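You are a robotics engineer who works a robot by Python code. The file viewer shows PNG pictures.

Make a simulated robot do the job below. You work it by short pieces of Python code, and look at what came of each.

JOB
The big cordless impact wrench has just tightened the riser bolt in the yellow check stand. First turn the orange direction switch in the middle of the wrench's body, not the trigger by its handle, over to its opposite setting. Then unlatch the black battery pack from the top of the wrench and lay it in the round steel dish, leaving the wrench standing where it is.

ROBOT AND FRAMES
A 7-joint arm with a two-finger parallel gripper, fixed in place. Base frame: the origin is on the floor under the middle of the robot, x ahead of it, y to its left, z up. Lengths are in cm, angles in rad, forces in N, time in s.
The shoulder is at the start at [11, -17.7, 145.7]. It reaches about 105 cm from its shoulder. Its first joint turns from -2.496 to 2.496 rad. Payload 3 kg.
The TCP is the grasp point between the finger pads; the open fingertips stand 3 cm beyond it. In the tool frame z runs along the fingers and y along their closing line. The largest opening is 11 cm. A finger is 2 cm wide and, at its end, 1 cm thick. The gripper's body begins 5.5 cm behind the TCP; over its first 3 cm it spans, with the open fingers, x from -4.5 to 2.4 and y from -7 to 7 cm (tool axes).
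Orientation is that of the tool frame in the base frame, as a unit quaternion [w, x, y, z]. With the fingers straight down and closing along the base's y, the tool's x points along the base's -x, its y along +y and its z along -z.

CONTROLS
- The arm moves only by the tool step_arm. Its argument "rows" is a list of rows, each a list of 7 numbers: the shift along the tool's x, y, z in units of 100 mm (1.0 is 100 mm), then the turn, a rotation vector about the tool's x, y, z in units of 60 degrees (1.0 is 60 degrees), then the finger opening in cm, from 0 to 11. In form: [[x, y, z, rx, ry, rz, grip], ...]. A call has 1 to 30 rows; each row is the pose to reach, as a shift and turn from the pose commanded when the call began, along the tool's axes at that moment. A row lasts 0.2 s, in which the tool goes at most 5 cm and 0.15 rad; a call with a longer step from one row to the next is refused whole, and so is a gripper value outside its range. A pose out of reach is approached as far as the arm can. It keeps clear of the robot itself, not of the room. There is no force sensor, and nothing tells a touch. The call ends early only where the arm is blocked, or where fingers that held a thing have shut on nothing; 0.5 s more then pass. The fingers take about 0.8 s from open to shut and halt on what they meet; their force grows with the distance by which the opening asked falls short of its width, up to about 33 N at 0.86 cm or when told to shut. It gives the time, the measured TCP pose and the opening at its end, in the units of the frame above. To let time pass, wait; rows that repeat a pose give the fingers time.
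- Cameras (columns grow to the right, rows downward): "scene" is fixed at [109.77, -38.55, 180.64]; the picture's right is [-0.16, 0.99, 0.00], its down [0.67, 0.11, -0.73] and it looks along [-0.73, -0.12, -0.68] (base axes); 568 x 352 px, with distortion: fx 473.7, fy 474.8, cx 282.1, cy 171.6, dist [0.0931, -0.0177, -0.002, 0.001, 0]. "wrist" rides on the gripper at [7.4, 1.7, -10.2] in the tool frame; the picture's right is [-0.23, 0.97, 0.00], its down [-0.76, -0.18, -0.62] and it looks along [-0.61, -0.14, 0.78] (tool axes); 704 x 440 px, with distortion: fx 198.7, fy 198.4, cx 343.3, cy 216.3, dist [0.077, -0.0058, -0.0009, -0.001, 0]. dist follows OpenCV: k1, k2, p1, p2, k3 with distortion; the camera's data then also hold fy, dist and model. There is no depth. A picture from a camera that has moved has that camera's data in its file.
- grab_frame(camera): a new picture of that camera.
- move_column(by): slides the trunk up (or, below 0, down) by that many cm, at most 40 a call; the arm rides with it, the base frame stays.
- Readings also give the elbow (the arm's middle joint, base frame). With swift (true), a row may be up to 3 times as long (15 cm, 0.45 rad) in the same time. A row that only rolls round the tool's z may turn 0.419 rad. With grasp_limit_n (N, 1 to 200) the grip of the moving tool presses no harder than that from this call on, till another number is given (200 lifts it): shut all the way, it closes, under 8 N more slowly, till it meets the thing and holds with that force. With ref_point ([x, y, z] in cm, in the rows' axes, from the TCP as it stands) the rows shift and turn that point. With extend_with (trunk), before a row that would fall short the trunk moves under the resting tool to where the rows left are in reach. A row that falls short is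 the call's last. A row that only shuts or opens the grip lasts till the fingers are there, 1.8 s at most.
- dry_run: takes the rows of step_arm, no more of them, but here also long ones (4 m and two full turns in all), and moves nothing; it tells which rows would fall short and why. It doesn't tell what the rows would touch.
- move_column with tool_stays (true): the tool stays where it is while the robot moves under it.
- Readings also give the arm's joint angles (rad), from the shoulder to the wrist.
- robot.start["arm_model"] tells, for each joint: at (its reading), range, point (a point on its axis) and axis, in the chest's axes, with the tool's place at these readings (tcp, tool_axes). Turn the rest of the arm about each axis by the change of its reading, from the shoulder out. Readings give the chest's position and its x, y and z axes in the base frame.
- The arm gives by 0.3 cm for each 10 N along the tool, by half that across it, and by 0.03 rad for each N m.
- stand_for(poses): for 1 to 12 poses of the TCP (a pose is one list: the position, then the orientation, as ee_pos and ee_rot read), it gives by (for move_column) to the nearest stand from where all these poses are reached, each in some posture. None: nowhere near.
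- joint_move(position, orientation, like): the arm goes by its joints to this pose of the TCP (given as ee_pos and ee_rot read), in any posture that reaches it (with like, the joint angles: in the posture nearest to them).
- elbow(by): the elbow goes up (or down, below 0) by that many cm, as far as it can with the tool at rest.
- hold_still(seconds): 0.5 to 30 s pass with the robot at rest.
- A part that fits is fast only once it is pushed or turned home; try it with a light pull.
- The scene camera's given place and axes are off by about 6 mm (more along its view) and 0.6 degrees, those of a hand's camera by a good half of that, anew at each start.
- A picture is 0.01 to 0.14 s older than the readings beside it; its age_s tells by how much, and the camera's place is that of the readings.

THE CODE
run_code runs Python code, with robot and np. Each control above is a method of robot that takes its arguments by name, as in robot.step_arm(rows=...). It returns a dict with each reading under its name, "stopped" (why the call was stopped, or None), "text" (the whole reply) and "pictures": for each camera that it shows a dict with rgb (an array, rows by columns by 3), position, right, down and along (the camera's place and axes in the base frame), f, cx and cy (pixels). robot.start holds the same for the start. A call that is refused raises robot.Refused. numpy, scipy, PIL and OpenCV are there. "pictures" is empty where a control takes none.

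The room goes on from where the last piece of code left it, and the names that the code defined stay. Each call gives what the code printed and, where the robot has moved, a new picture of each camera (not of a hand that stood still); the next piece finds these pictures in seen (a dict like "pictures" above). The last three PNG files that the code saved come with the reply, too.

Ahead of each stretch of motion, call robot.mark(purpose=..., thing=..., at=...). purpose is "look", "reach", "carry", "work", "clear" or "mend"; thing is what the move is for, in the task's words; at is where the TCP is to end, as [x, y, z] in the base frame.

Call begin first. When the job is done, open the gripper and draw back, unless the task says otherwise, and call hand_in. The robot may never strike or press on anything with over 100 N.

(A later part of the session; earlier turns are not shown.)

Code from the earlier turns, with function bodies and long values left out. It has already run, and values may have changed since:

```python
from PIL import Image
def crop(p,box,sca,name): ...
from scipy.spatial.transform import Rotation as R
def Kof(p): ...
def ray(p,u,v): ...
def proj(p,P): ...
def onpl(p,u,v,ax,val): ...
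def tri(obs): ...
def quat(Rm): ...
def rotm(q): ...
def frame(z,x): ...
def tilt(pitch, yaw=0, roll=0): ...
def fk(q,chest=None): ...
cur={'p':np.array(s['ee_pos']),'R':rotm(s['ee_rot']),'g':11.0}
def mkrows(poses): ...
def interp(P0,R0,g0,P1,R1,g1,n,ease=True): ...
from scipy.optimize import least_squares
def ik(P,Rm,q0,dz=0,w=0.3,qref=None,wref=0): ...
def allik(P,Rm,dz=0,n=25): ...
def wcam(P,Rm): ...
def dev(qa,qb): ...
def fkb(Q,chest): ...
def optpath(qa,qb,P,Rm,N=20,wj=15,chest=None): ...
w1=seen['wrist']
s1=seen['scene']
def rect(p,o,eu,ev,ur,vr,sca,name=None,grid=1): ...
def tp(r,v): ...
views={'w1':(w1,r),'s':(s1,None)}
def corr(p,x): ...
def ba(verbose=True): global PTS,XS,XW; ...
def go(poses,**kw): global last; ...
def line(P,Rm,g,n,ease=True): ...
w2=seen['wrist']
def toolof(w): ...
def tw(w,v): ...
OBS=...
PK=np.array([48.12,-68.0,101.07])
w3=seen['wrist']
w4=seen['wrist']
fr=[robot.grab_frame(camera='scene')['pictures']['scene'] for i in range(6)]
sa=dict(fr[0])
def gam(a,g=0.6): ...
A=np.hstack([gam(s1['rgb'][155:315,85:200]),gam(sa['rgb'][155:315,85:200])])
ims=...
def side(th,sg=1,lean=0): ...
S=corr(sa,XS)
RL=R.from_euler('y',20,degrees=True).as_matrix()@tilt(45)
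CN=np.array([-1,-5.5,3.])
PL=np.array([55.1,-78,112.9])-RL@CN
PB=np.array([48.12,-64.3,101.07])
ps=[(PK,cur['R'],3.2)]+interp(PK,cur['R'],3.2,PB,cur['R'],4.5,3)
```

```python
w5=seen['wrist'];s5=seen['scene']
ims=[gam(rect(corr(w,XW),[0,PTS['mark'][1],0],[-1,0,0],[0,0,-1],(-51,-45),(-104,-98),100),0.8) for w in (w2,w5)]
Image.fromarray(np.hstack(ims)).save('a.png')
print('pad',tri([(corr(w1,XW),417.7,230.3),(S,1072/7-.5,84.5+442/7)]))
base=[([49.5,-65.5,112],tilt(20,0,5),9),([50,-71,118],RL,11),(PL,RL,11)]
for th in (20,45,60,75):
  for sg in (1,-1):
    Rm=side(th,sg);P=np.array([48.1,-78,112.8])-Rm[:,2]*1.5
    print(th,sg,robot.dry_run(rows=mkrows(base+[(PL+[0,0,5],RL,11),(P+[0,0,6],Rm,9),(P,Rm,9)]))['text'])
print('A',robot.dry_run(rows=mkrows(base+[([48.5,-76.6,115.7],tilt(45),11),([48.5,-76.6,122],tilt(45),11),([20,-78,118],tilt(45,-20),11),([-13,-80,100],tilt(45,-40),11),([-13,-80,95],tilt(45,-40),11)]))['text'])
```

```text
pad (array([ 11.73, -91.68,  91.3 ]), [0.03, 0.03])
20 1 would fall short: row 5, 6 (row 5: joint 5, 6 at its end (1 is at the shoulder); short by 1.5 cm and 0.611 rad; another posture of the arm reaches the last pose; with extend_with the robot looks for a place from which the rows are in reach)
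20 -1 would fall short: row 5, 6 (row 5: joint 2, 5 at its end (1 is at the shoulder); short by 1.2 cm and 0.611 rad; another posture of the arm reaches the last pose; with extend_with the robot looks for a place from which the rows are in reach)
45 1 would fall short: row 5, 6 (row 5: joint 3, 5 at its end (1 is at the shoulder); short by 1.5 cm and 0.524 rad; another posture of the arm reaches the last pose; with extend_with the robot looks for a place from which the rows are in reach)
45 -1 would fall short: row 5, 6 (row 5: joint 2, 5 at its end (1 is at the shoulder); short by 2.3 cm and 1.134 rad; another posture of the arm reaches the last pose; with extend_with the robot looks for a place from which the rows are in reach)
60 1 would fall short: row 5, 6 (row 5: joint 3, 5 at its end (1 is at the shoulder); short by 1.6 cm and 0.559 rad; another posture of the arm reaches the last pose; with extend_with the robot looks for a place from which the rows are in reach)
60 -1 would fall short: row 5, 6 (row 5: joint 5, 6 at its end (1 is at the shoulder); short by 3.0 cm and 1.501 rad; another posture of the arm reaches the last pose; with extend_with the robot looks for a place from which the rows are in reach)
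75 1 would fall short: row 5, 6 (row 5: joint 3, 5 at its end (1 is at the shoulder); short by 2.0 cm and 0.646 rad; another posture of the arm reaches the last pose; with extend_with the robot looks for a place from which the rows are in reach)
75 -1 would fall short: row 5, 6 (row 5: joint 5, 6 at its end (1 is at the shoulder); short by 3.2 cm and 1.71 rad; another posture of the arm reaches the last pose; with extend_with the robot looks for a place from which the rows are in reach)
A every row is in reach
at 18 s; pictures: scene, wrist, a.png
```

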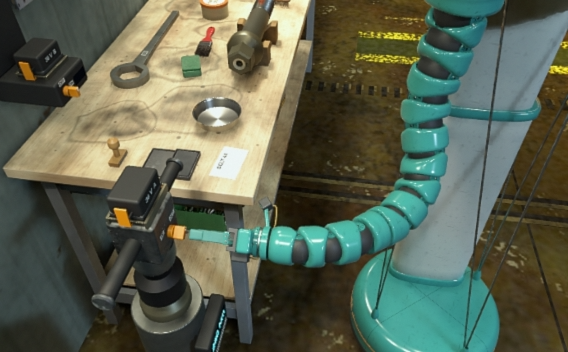

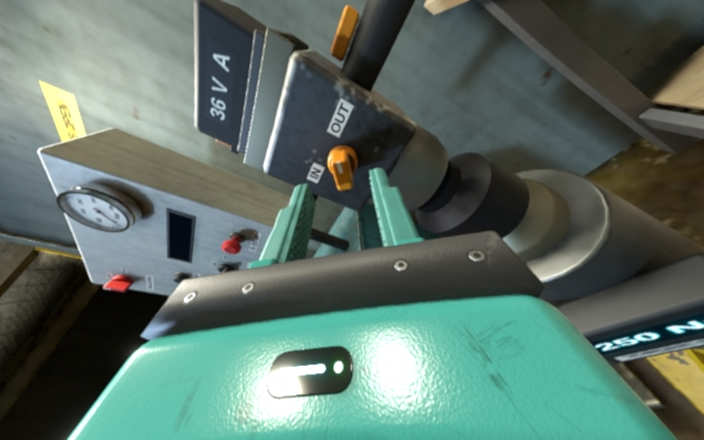

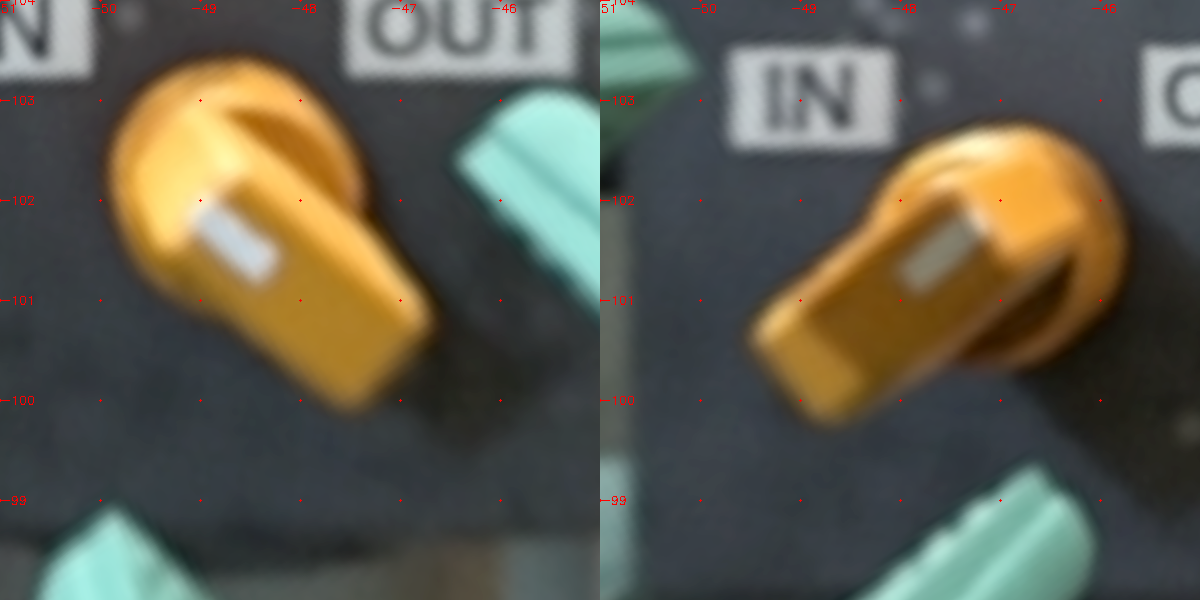

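```python
from scipy.interpolate import PchipInterpolator
def spline(wps,ts,n):
    P=[cur['p']]+[np.array(w[0],float) for w in wps]
    RV=[np.zeros(3)]+[R.from_matrix(cur['R'].T@w[1]).as_rotvec() for w in wps]
    G=[cur['g']]+[w[2] for w in wps]
    f=PchipInterpolator([0]+list(ts),np.column_stack([P,RV,G]))
    v=np.minimum(1,np.minimum(np.arange(1,n+1),np.arange(n,0,-1))/2.5);tt=np.cumsum(v)/v.sum()*ts[-1]
    return [(x[:3],cur['R']@R.from_rotvec(x[3:6]).as_matrix(),float(np.clip(x[6],0,11))) for x in f(tt)]
def steps(ps):
    a=[(cur['p'],cur['R'],0)]+ps
    return max(np.linalg.norm(np.array(a[i+1][0])-a[i][0]) for i in range(len(ps))),max(np.linalg.norm(R.from_matrix(a[i][1].T@a[i+1][1]).as_rotvec()) for i in range(len(ps)))
def boxpts(lo,hi,d=0.5): return np.array(np.meshgrid(*[np.linspace(a,b,max(2,int((b-a)/d)+1)) for a,b in zip(lo,hi)])).reshape(3,-1).T
def handpts(g):
    h=g/2
    return np.vstack([boxpts([-1,h,0],[1,h+1,3]),boxpts([-1,-h-1,0],[1,-h,3]),boxpts([-1,h,-5.5],[1,h+1.5,.4]),boxpts([-1,-h-1.5,-5.5],[1,-h,.4]),boxpts([-4.5,-7,-10],[2.4,7,-5.5],1),boxpts([5,-.5,-12.5],[9.5,4,-8],1)])
BOX={'bat':([43.3,-81.2,108],[52.95,-74.8,114.5]),'lever':([53,-79.4,108.6],[54.3,-76.6,113.5]),'body':([42.5,-83,96],[53.6,-72.8,109.7]),'knob':([46.5,-73,99.5],[49.6,-69.1,102.6]),'handle':([28,-80.3,100],[68,-75.7,106])}
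def clear(ps):
    out={k:99 for k in BOX}
    for P,Rm,g in ps:
        X=np.array(P)+handpts(g)@Rm.T
        for k,(lo,hi) in BOX.items(): out[k]=min(out[k],round(float(np.linalg.norm(np.maximum(0,np.maximum(np.array(lo)-X,X-hi)),axis=1).min()),2))
    return out
ps=spline([([49.5,-65.5,111],tilt(20,0,12),10),([51.4,-72,118.5],R.from_euler('y',18,degrees=True).as_matrix()@tilt(42),11),(PL,RL,11)],[0.38,0.76,1],19)
print(steps(ps),clear(ps),robot.dry_run(rows=mkrows(ps))['text'])
```

```text
(np.float64(1.8337003783468253), np.float64(0.12024590008206235)) {'bat': 2.15, 'lever': 0.8, 'body': 3.53, 'knob': 1.82, 'handle': 6.56} every row is in reach
at 18 s; pictures: scene, wrist
```

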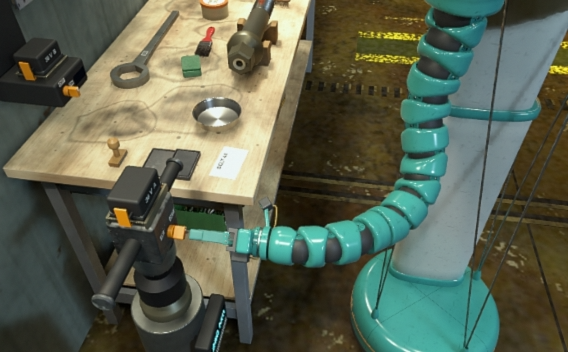

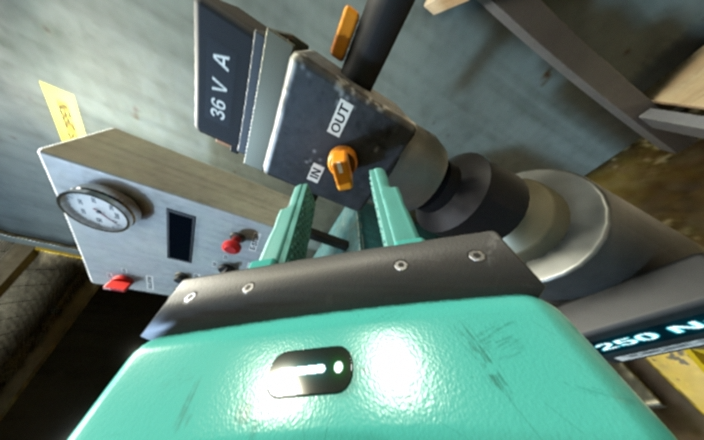

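```python
robot.mark(purpose="reach",thing="latch of the black battery pack",at=[float(v) for v in PL])
r6=go(ps,grasp_limit_n=200)
w6=robot.grab_frame(camera='wrist')['pictures']['wrist'];s6=robot.grab_frame(camera='scene')['pictures']['scene']
crop(w6,(220,120,470,290),7,'a.png');crop(gam(s6['rgb'],.75),(85,140,200,250),10,'b.png')
print(toolof(w6)[0])
```

```text
time_s: 22.0
ee_pos: [50.89, -76.51, 117.45]
ee_rot: [0.379, 0.691, -0.597, 0.152]
gripper_width: 10.79
joint angles: [1.218, 0.401, -0.422, 0.225, 1.977, 0.597, 0.457]
elbow: [42.83, -45.06, 124.21]
joints allow a turn about the tool's z of: [2.618, -4.014]
trunk travel left (down, up): [-76.4, 12.6]
chest position: [0.17, -0.49, 137.25]
chest axes: [[1.0, 0.0, -0.0016], [0.0, 1.0, 0.003], [0.0016, -0.003, 1.0]]
stopped None err [-0.01  0.08  0.01] [ 0.02 -0.19 -0.02]
[ 51.09 -76.67 117.28]
at 22 s; pictures: scene, wrist, a.png, b.png
```

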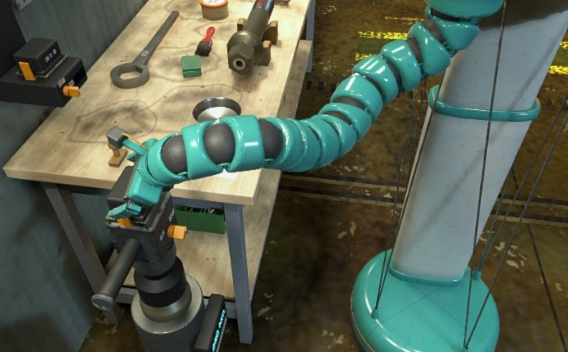

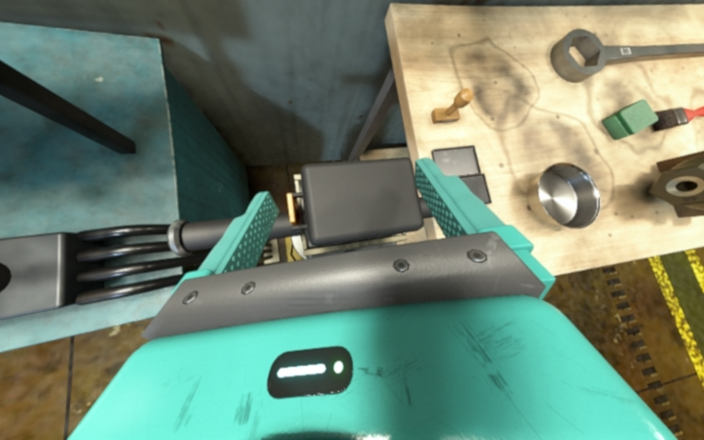

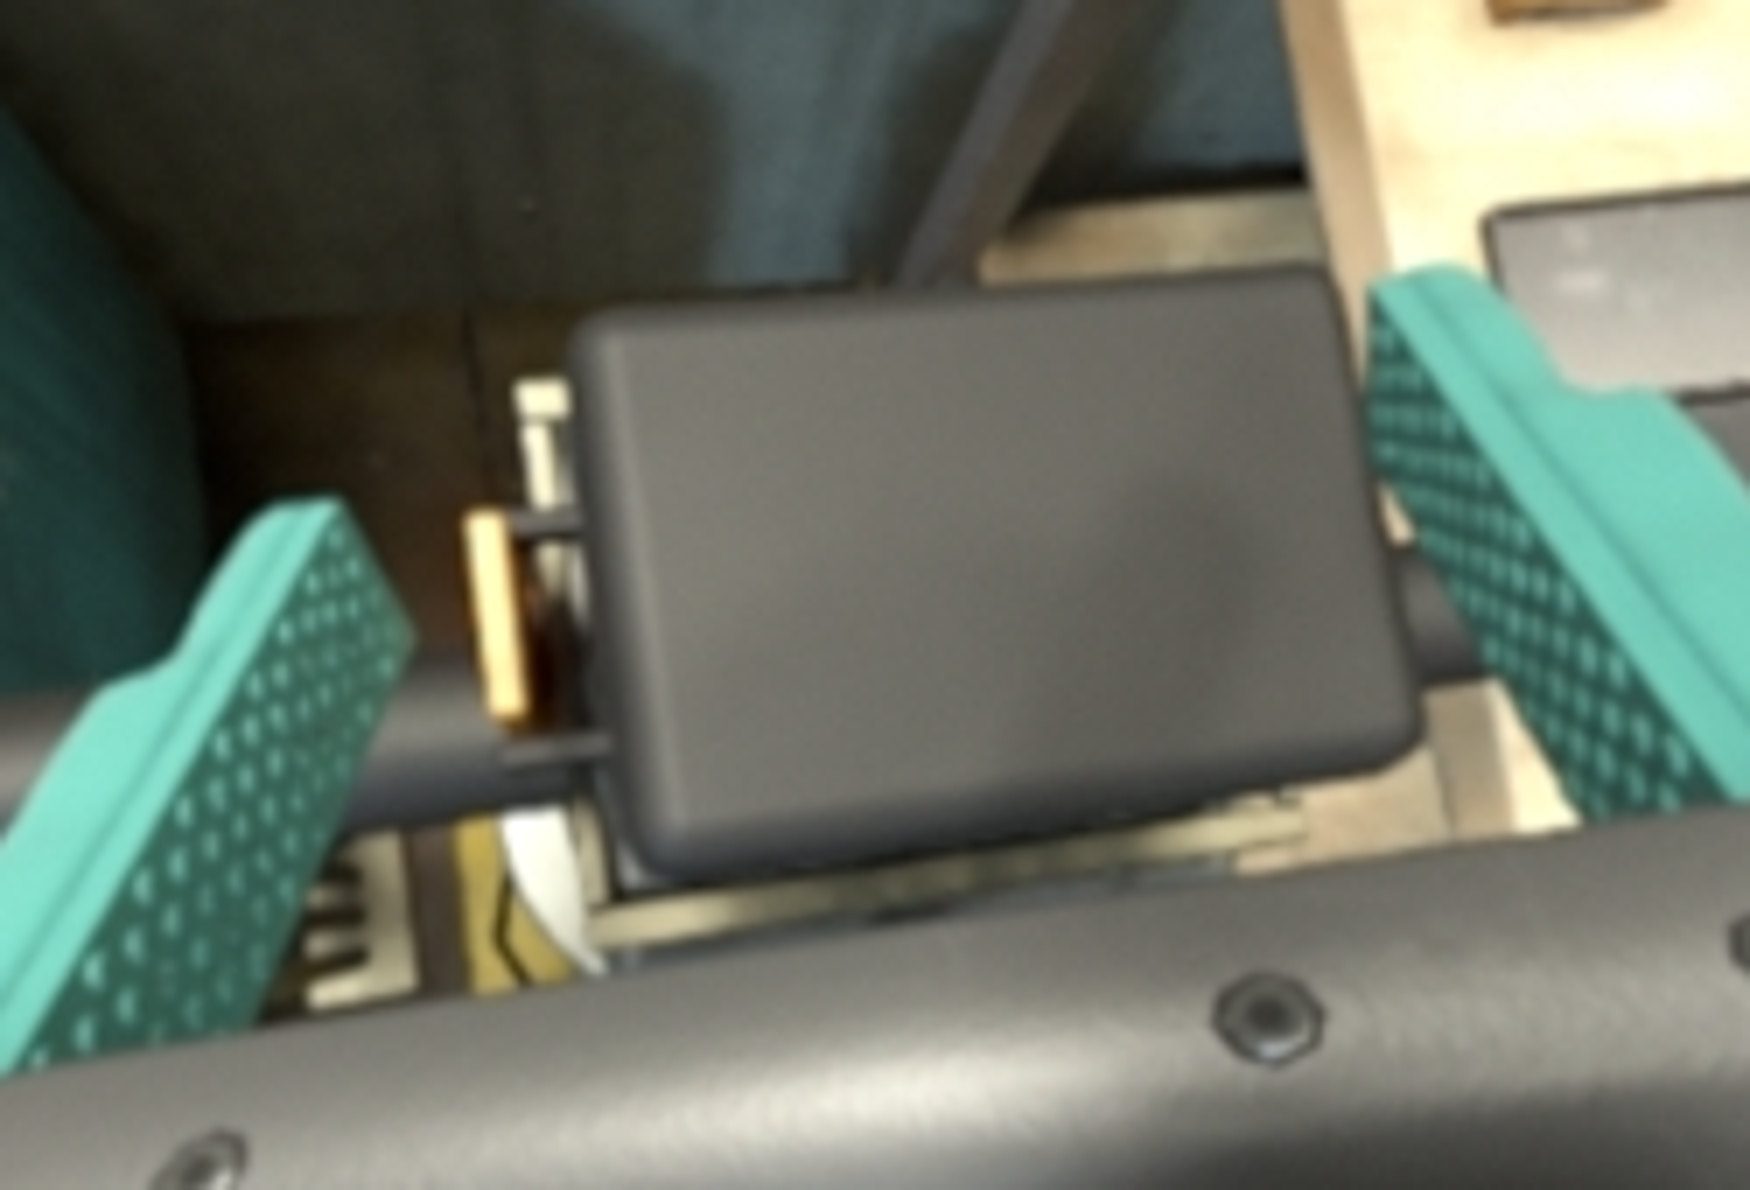

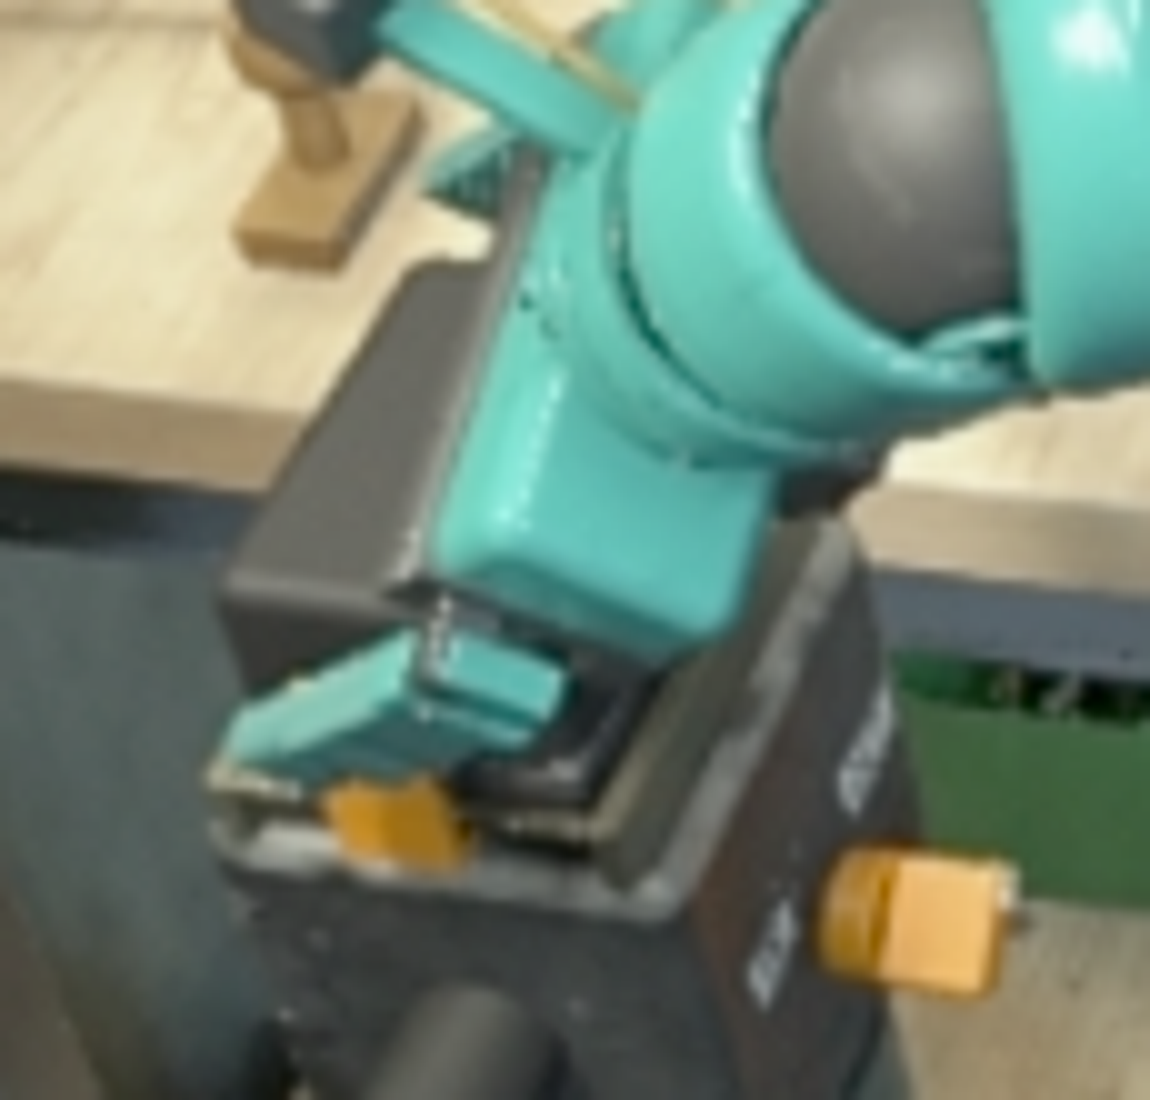

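```python
W6=corr(w6,XW)
ims=[gam(rect(W6,[0,0,z],[-1,0,0],[0,1,0],(-57,-41),(-82.5,-73),90),0.8) for z in (113.3,114.2)]
Image.fromarray(np.vstack(ims)).save('a.png')
crop(w6,(380,0,704,280),5,'b.png')
print(proj(W6,[PTS['latch'],PTS['sock++'],PTS['sock-+']]),(220+497/7-.5,120+615/7-.5),(220+590/7-.5,120+948/7-.5),(220+1308/7-.5,120+835/7-.5))
print(proj(W6,tw(w6,[[-1,-5.4,3],[1,-5.4,3]])),(220+415/7-.5,120+638/7-.5),(220+340/7-.5,120+497/7-.5))
print(proj(S,tw(w6,[[1,-5.4,3],[1,-6.4,3],[-1,-6.4,3],[1,5.4,3]]))*10+5-[850,1400])
```

```text
[[292.17 209.62]
 [306.7  256.6 ]
 [409.55 238.08]] (290.5, 207.35714285714286) (303.7857142857143, 254.92857142857142) (406.3571428571429, 238.78571428571428)
[[279.25 211.09]
 [267.89 190.44]] (278.7857142857143, 210.64285714285714) (268.07142857142856, 190.5)
[[233.23 716.92]
 [215.32 767.05]
 [317.45 804.96]
 [413.31 207.79]]
at 22 s; pictures: a.png, b.png
```

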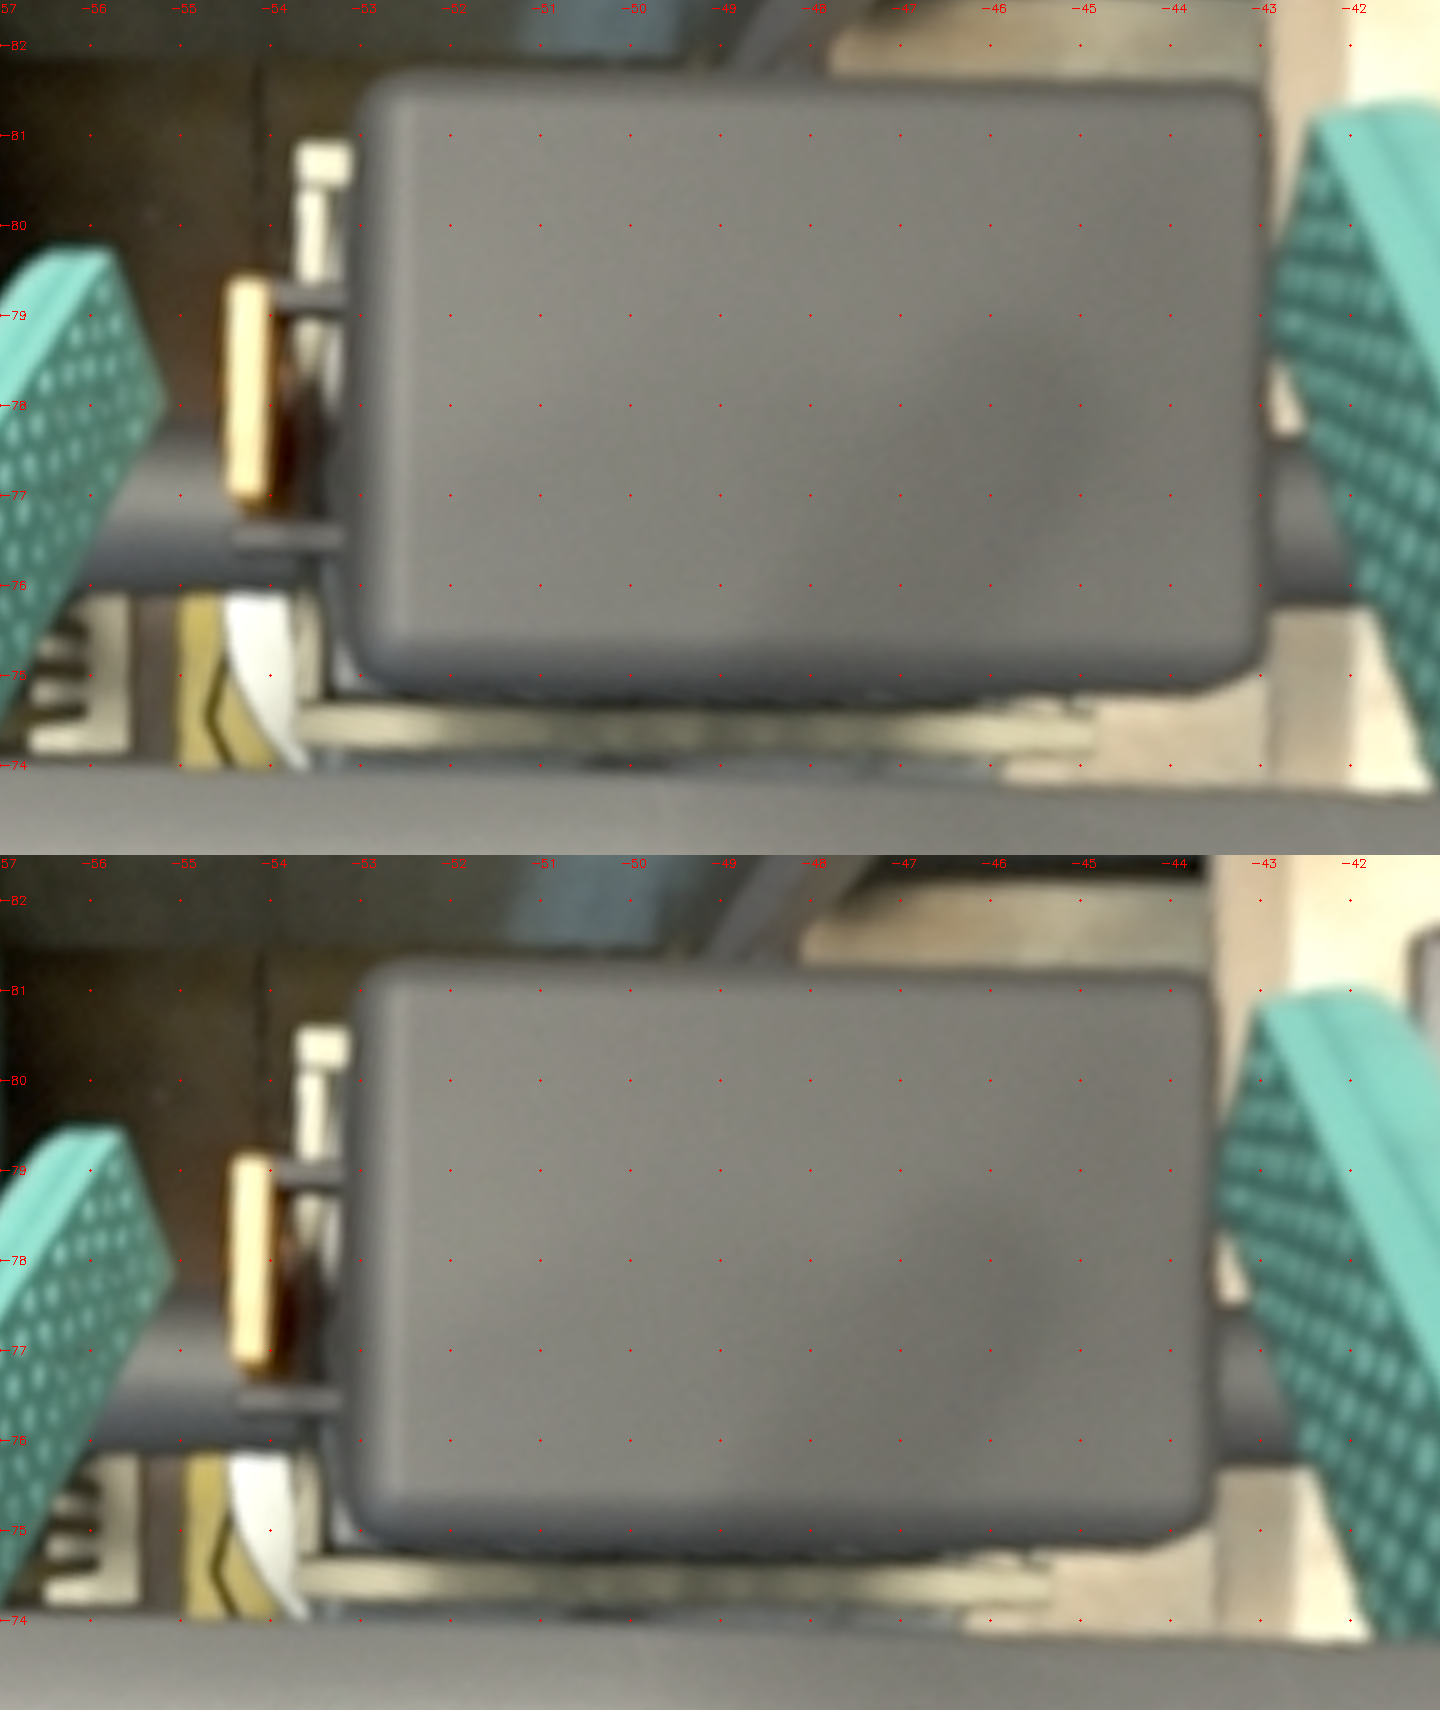

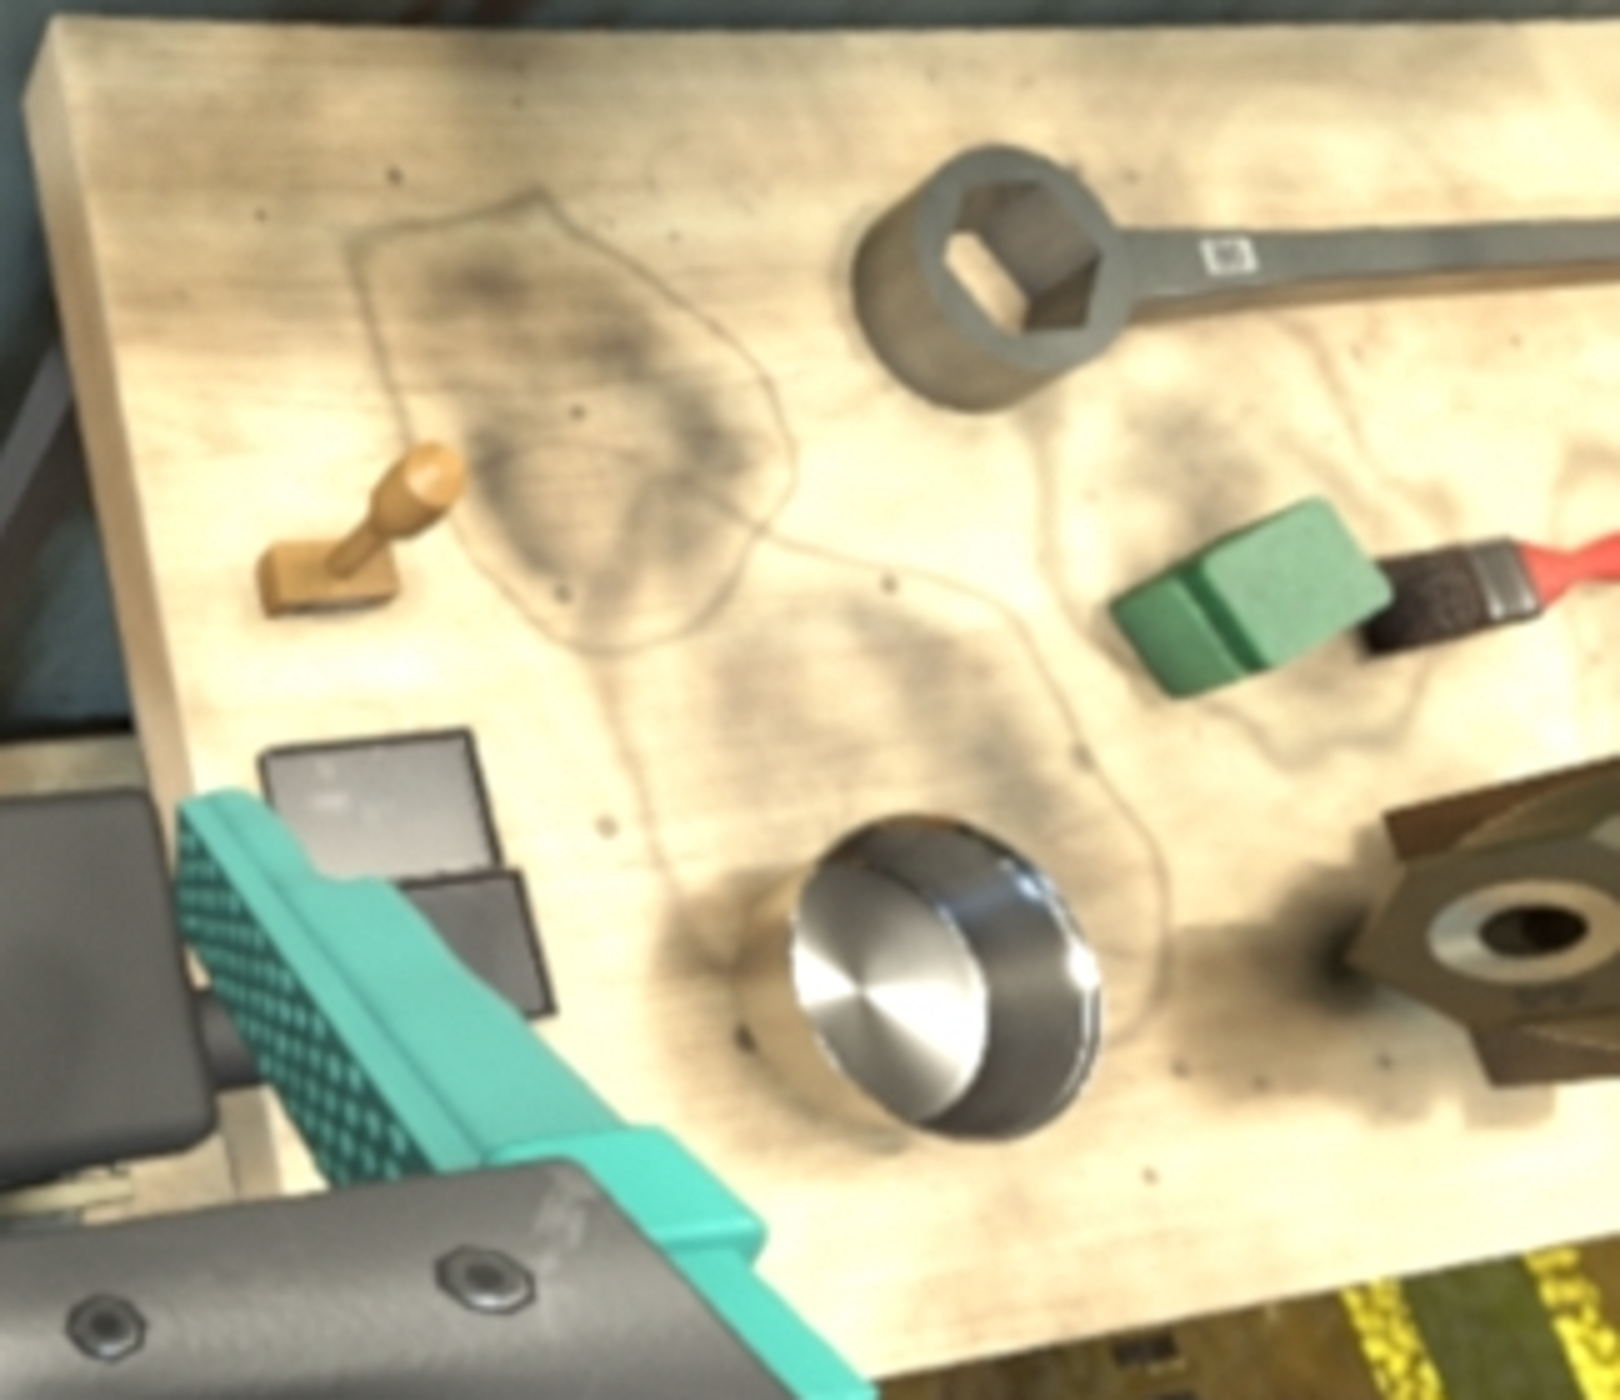

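```python
PP=PL+[-1.4,-0.1,0]
robot.mark(purpose="work",thing="latch of the black battery pack",at=[float(v) for v in PP])
r7=go(line(PP,RL,11,5))
w7=robot.grab_frame(camera='wrist')['pictures']['wrist'];s7=robot.grab_frame(camera='scene')['pictures']['scene']
crop(w7,(220,120,470,290),7,'a.png');crop(gam(s7['rgb'],.75),(85,140,200,250),10,'b.png')
print(toolof(w7)[0])
```

```text
time_s: 23.4
ee_pos: [49.58, -76.69, 117.42]
ee_rot: [0.38, 0.69, -0.597, 0.153]
gripper_width: 10.79
joint angles: [1.23, 0.387, -0.433, 0.241, 1.941, 0.595, 0.407]
elbow: [42.32, -44.52, 123.78]
joints allow a turn about the tool's z of: [2.618, -3.665]
trunk travel left (down, up): [-76.4, 12.6]
chest position: [0.16, -0.49, 137.26]
chest axes: [[1.0, -0.0001, -0.0016], [0.0001, 1.0, 0.003], [0.0016, -0.003, 1.0]]
stopped None err [ 0.08 -0.   -0.02] [-0.03 -0.02  0.07]
[ 49.63 -76.72 117.45]
at 23 s; pictures: scene, wrist, a.png, b.png
```

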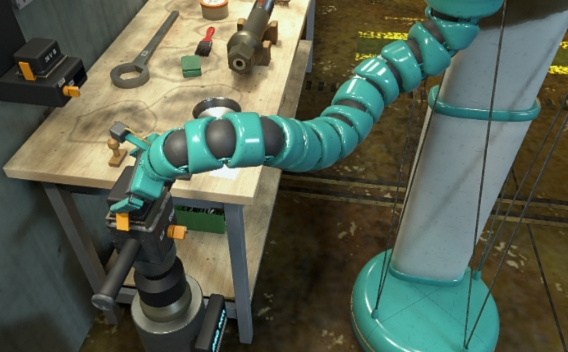

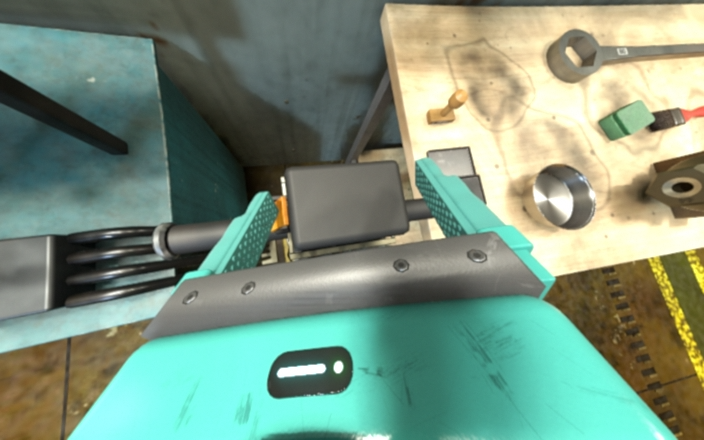

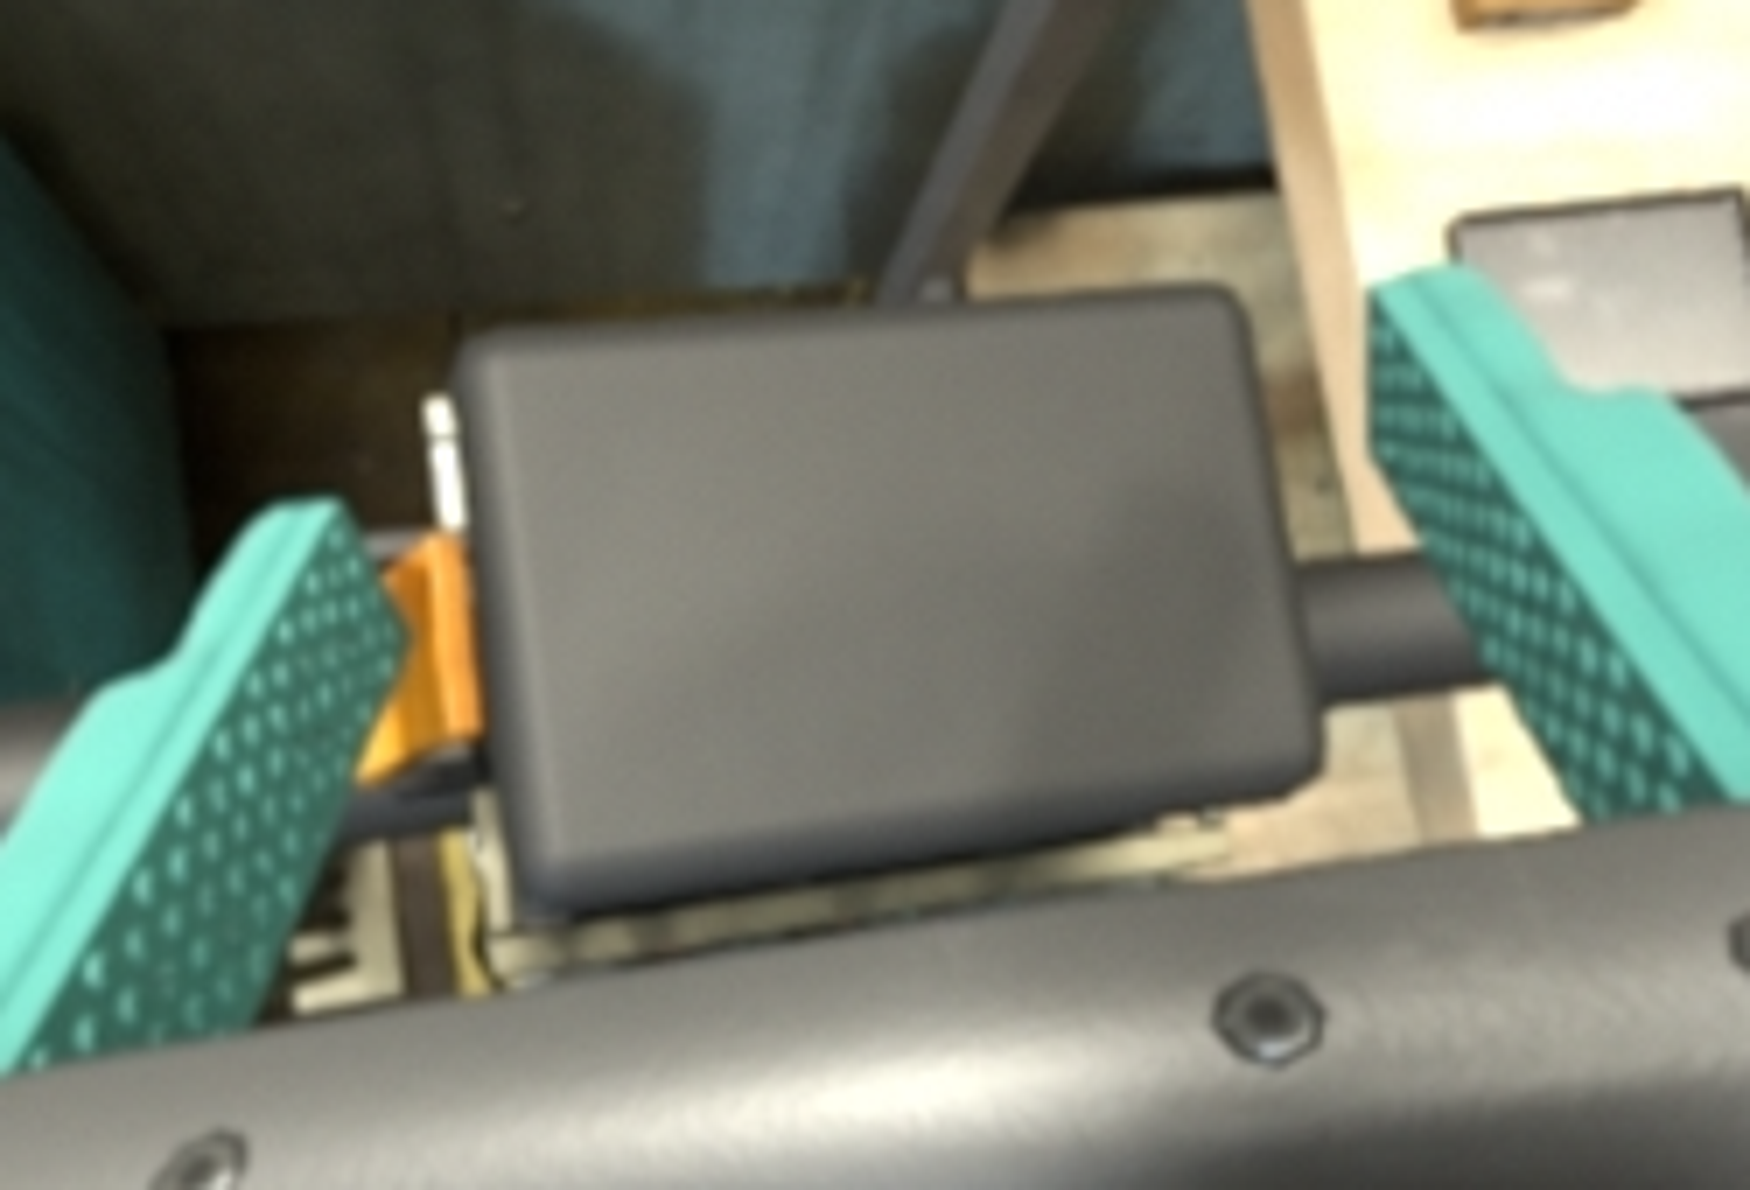

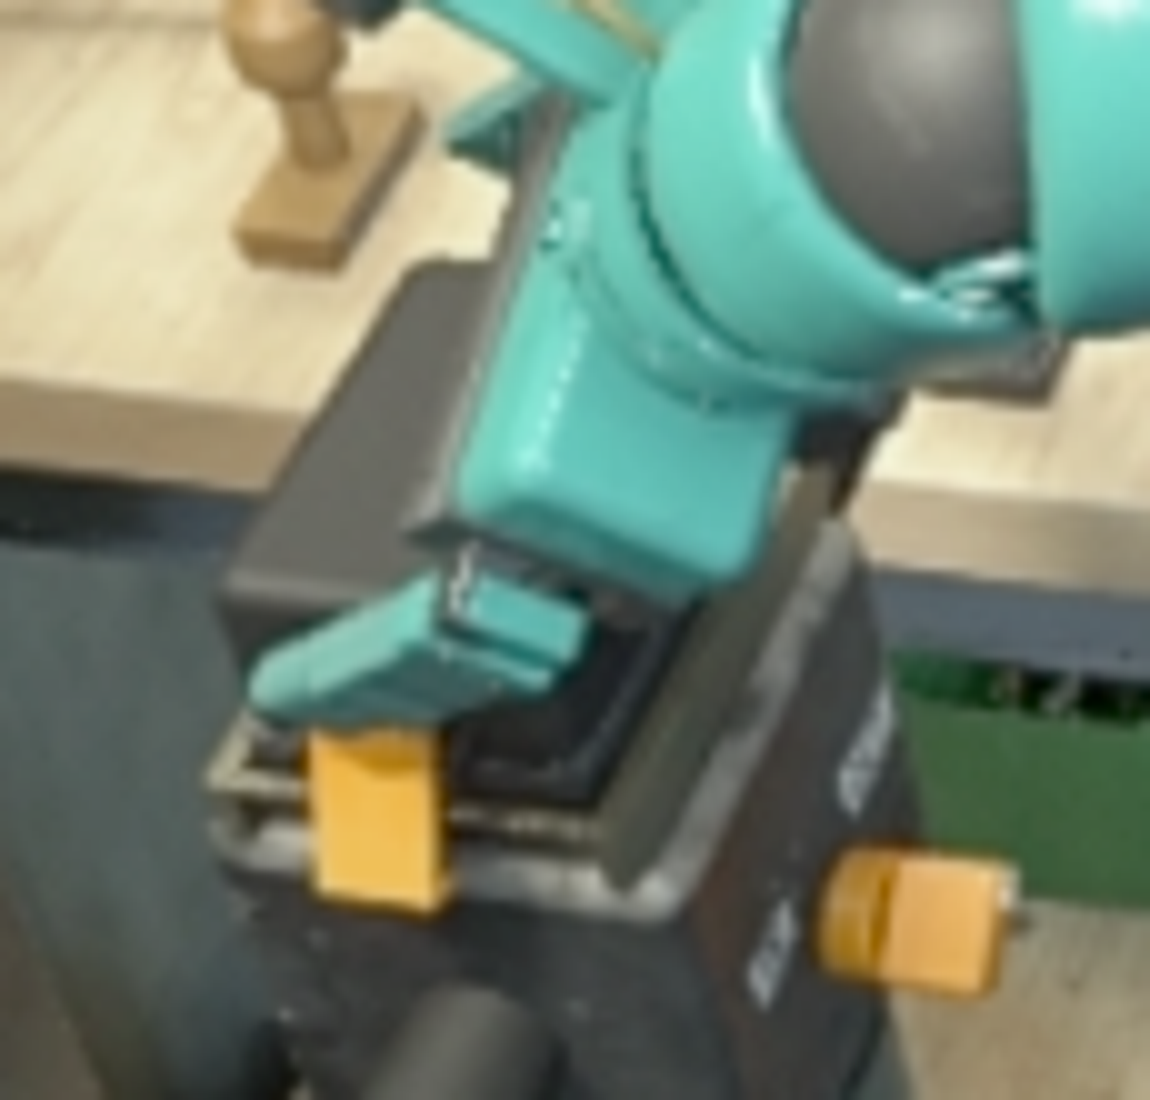

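```python
W7=corr(w7,XW)
T={'t1':((393,175),(435,332)),'t2':((577,411),(806,258)),'t3':((561,594),(986,327)),'t4':((607,826),(1252,367)),'t5':((889,583),(1158,85)),'t6':((1079,757),(1420,12)),'t7':((1149,1175),(1823,104)),'dishc':((864,993),(1527,242)),'corner':((55,15),(20,582)),'t8':((262,215),(390,457)),'t9':((741,1037),(1529,334))}
for k,(a,b) in T.items(): print(k,*tri([(W6,379.5+a[0]/5,a[1]/5-.5),(S,b[0]/7-.5,84.5+b[1]/7)]))
views['w6']=(w6,r6)
for k,(a,b) in T.items(): OBS+=[('w6',k,379.5+a[0]/5,a[1]/5-.5),('s',k,b[0]/7-.5,84.5+b[1]/7)]
XW0,XS0,PTS0=XW.copy(),XS.copy(),dict(PTS)
ba()
S=corr(sa,XS);W6=corr(w6,XW);W7=corr(w7,XW)
rs=[(1346,198),(1400,120),(1520,83),(1640,112),(1689,180),(1630,260),(1515,291),(1400,265)]
rw=[(792,945),(825,850),(920,812),(1030,865),(1102,1000),(1075,1095),(975,1141),(850,1085)]
def f(x):
    o=[np.linalg.norm(onpl(S,a/7-.5,84.5+b/7,2,x[2])[:2]-x[:2])-x[3] for a,b in rs]
    return o+[np.linalg.norm(onpl(W6,379.5+a/5,b/5-.5,2,x[2])[:2]-x[:2])-x[3] for a,b in rw]
o=least_squares(f,[*PTS['dishc'][:2],95,7.5]);print('rim',o.x,o.fun)
dz=PTS['dishc'][2];dx,dy=PTS['dishc'][:2]
ims=[rect(c,[0,0,dz],[-1,0,0],[0,1,0],(-dx-14,-dx+11),(dy-12,dy+10),36,grid=2) for c in (S,W6)]
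Image.fromarray(np.hstack(ims)).save('b.png')
Image.fromarray(gam(rect(W7,[0,0,113.1],[-1,0,0],[0,1,0],(-57,-51),(-82.5,-73),110),0.8)).save('a.png')
```

```text
t1 [   9.32 -120.33   90.91] [0.11, 0.11]
t2 [  -1.78 -109.85   88.19] [0.18, 0.18]
t3 [  -0.54 -101.13   86.45] [0.06, 0.06]
t4 [  2.63 -87.45  88.57] [0.11, 0.11]
t5 [-17.43 -98.77  88.6 ] [0.04, 0.04]
t6 [-25.25 -87.99  89.  ] [0.03, 0.03]
t7 [-19.74 -66.52  89.77] [0.15, 0.15]
dishc [ -5.54 -77.15  90.82] [0.01, 0.01]
corner [  25.38 -128.87   89.97] [0.09, 0.09]
t8 [  17.04 -118.15   90.92] [0.0, 0.0]
t9 [ -1.15 -76.03  88.98] [0.18, 0.18]
rms 0.4702340137316872 W [ 0.08 -0.2   0.02] [-0.2   0.54 -0.08] S [0.37 0.21 0.63] [-0.29  0.16 -0.24]
IN [ 50.64 -72.87 102.81]
OUT [ 45.04 -72.9  102.82]
bat++ [ 52.72 -74.87 114.26]
bat-+ [ 43.4  -75.   114.36]
corner [  24.74 -129.73   89.32]
dishc [ -4.52 -76.95  91.61]
hend [ 66.89 -77.92 102.4 ]
latch [ 54.1  -77.98 113.33]
mark [ 48.65 -69.15 101.57]
sock++ [ 53.48 -73.93 109.53]
sock-+ [ 42.46 -74.01 109.67]
t1 [   7.67 -121.83   89.5 ]
t2 [  -0.37 -108.94   89.35]
t3 [  3.29 -99.1   89.62]
t4 [  3.92 -86.99  89.64]
t5 [-15.07 -97.81  90.16]
t6 [-23.35 -87.47  90.14]
t7 [-18.64 -66.44  90.42]
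t8 [  15.79 -119.39   89.74]
t9 [ -0.28 -75.87  89.61]
rim [ -5.   -77.15  94.21   7.51] [-0.04 -0.02  0.27 -0.14 -0.1   0.03  0.12 -0.14  0.04 -0.01 -0.04 -0.12
  0.18 -0.05 -0.12  0.15]
at 23 s; pictures: b.png, a.png
```

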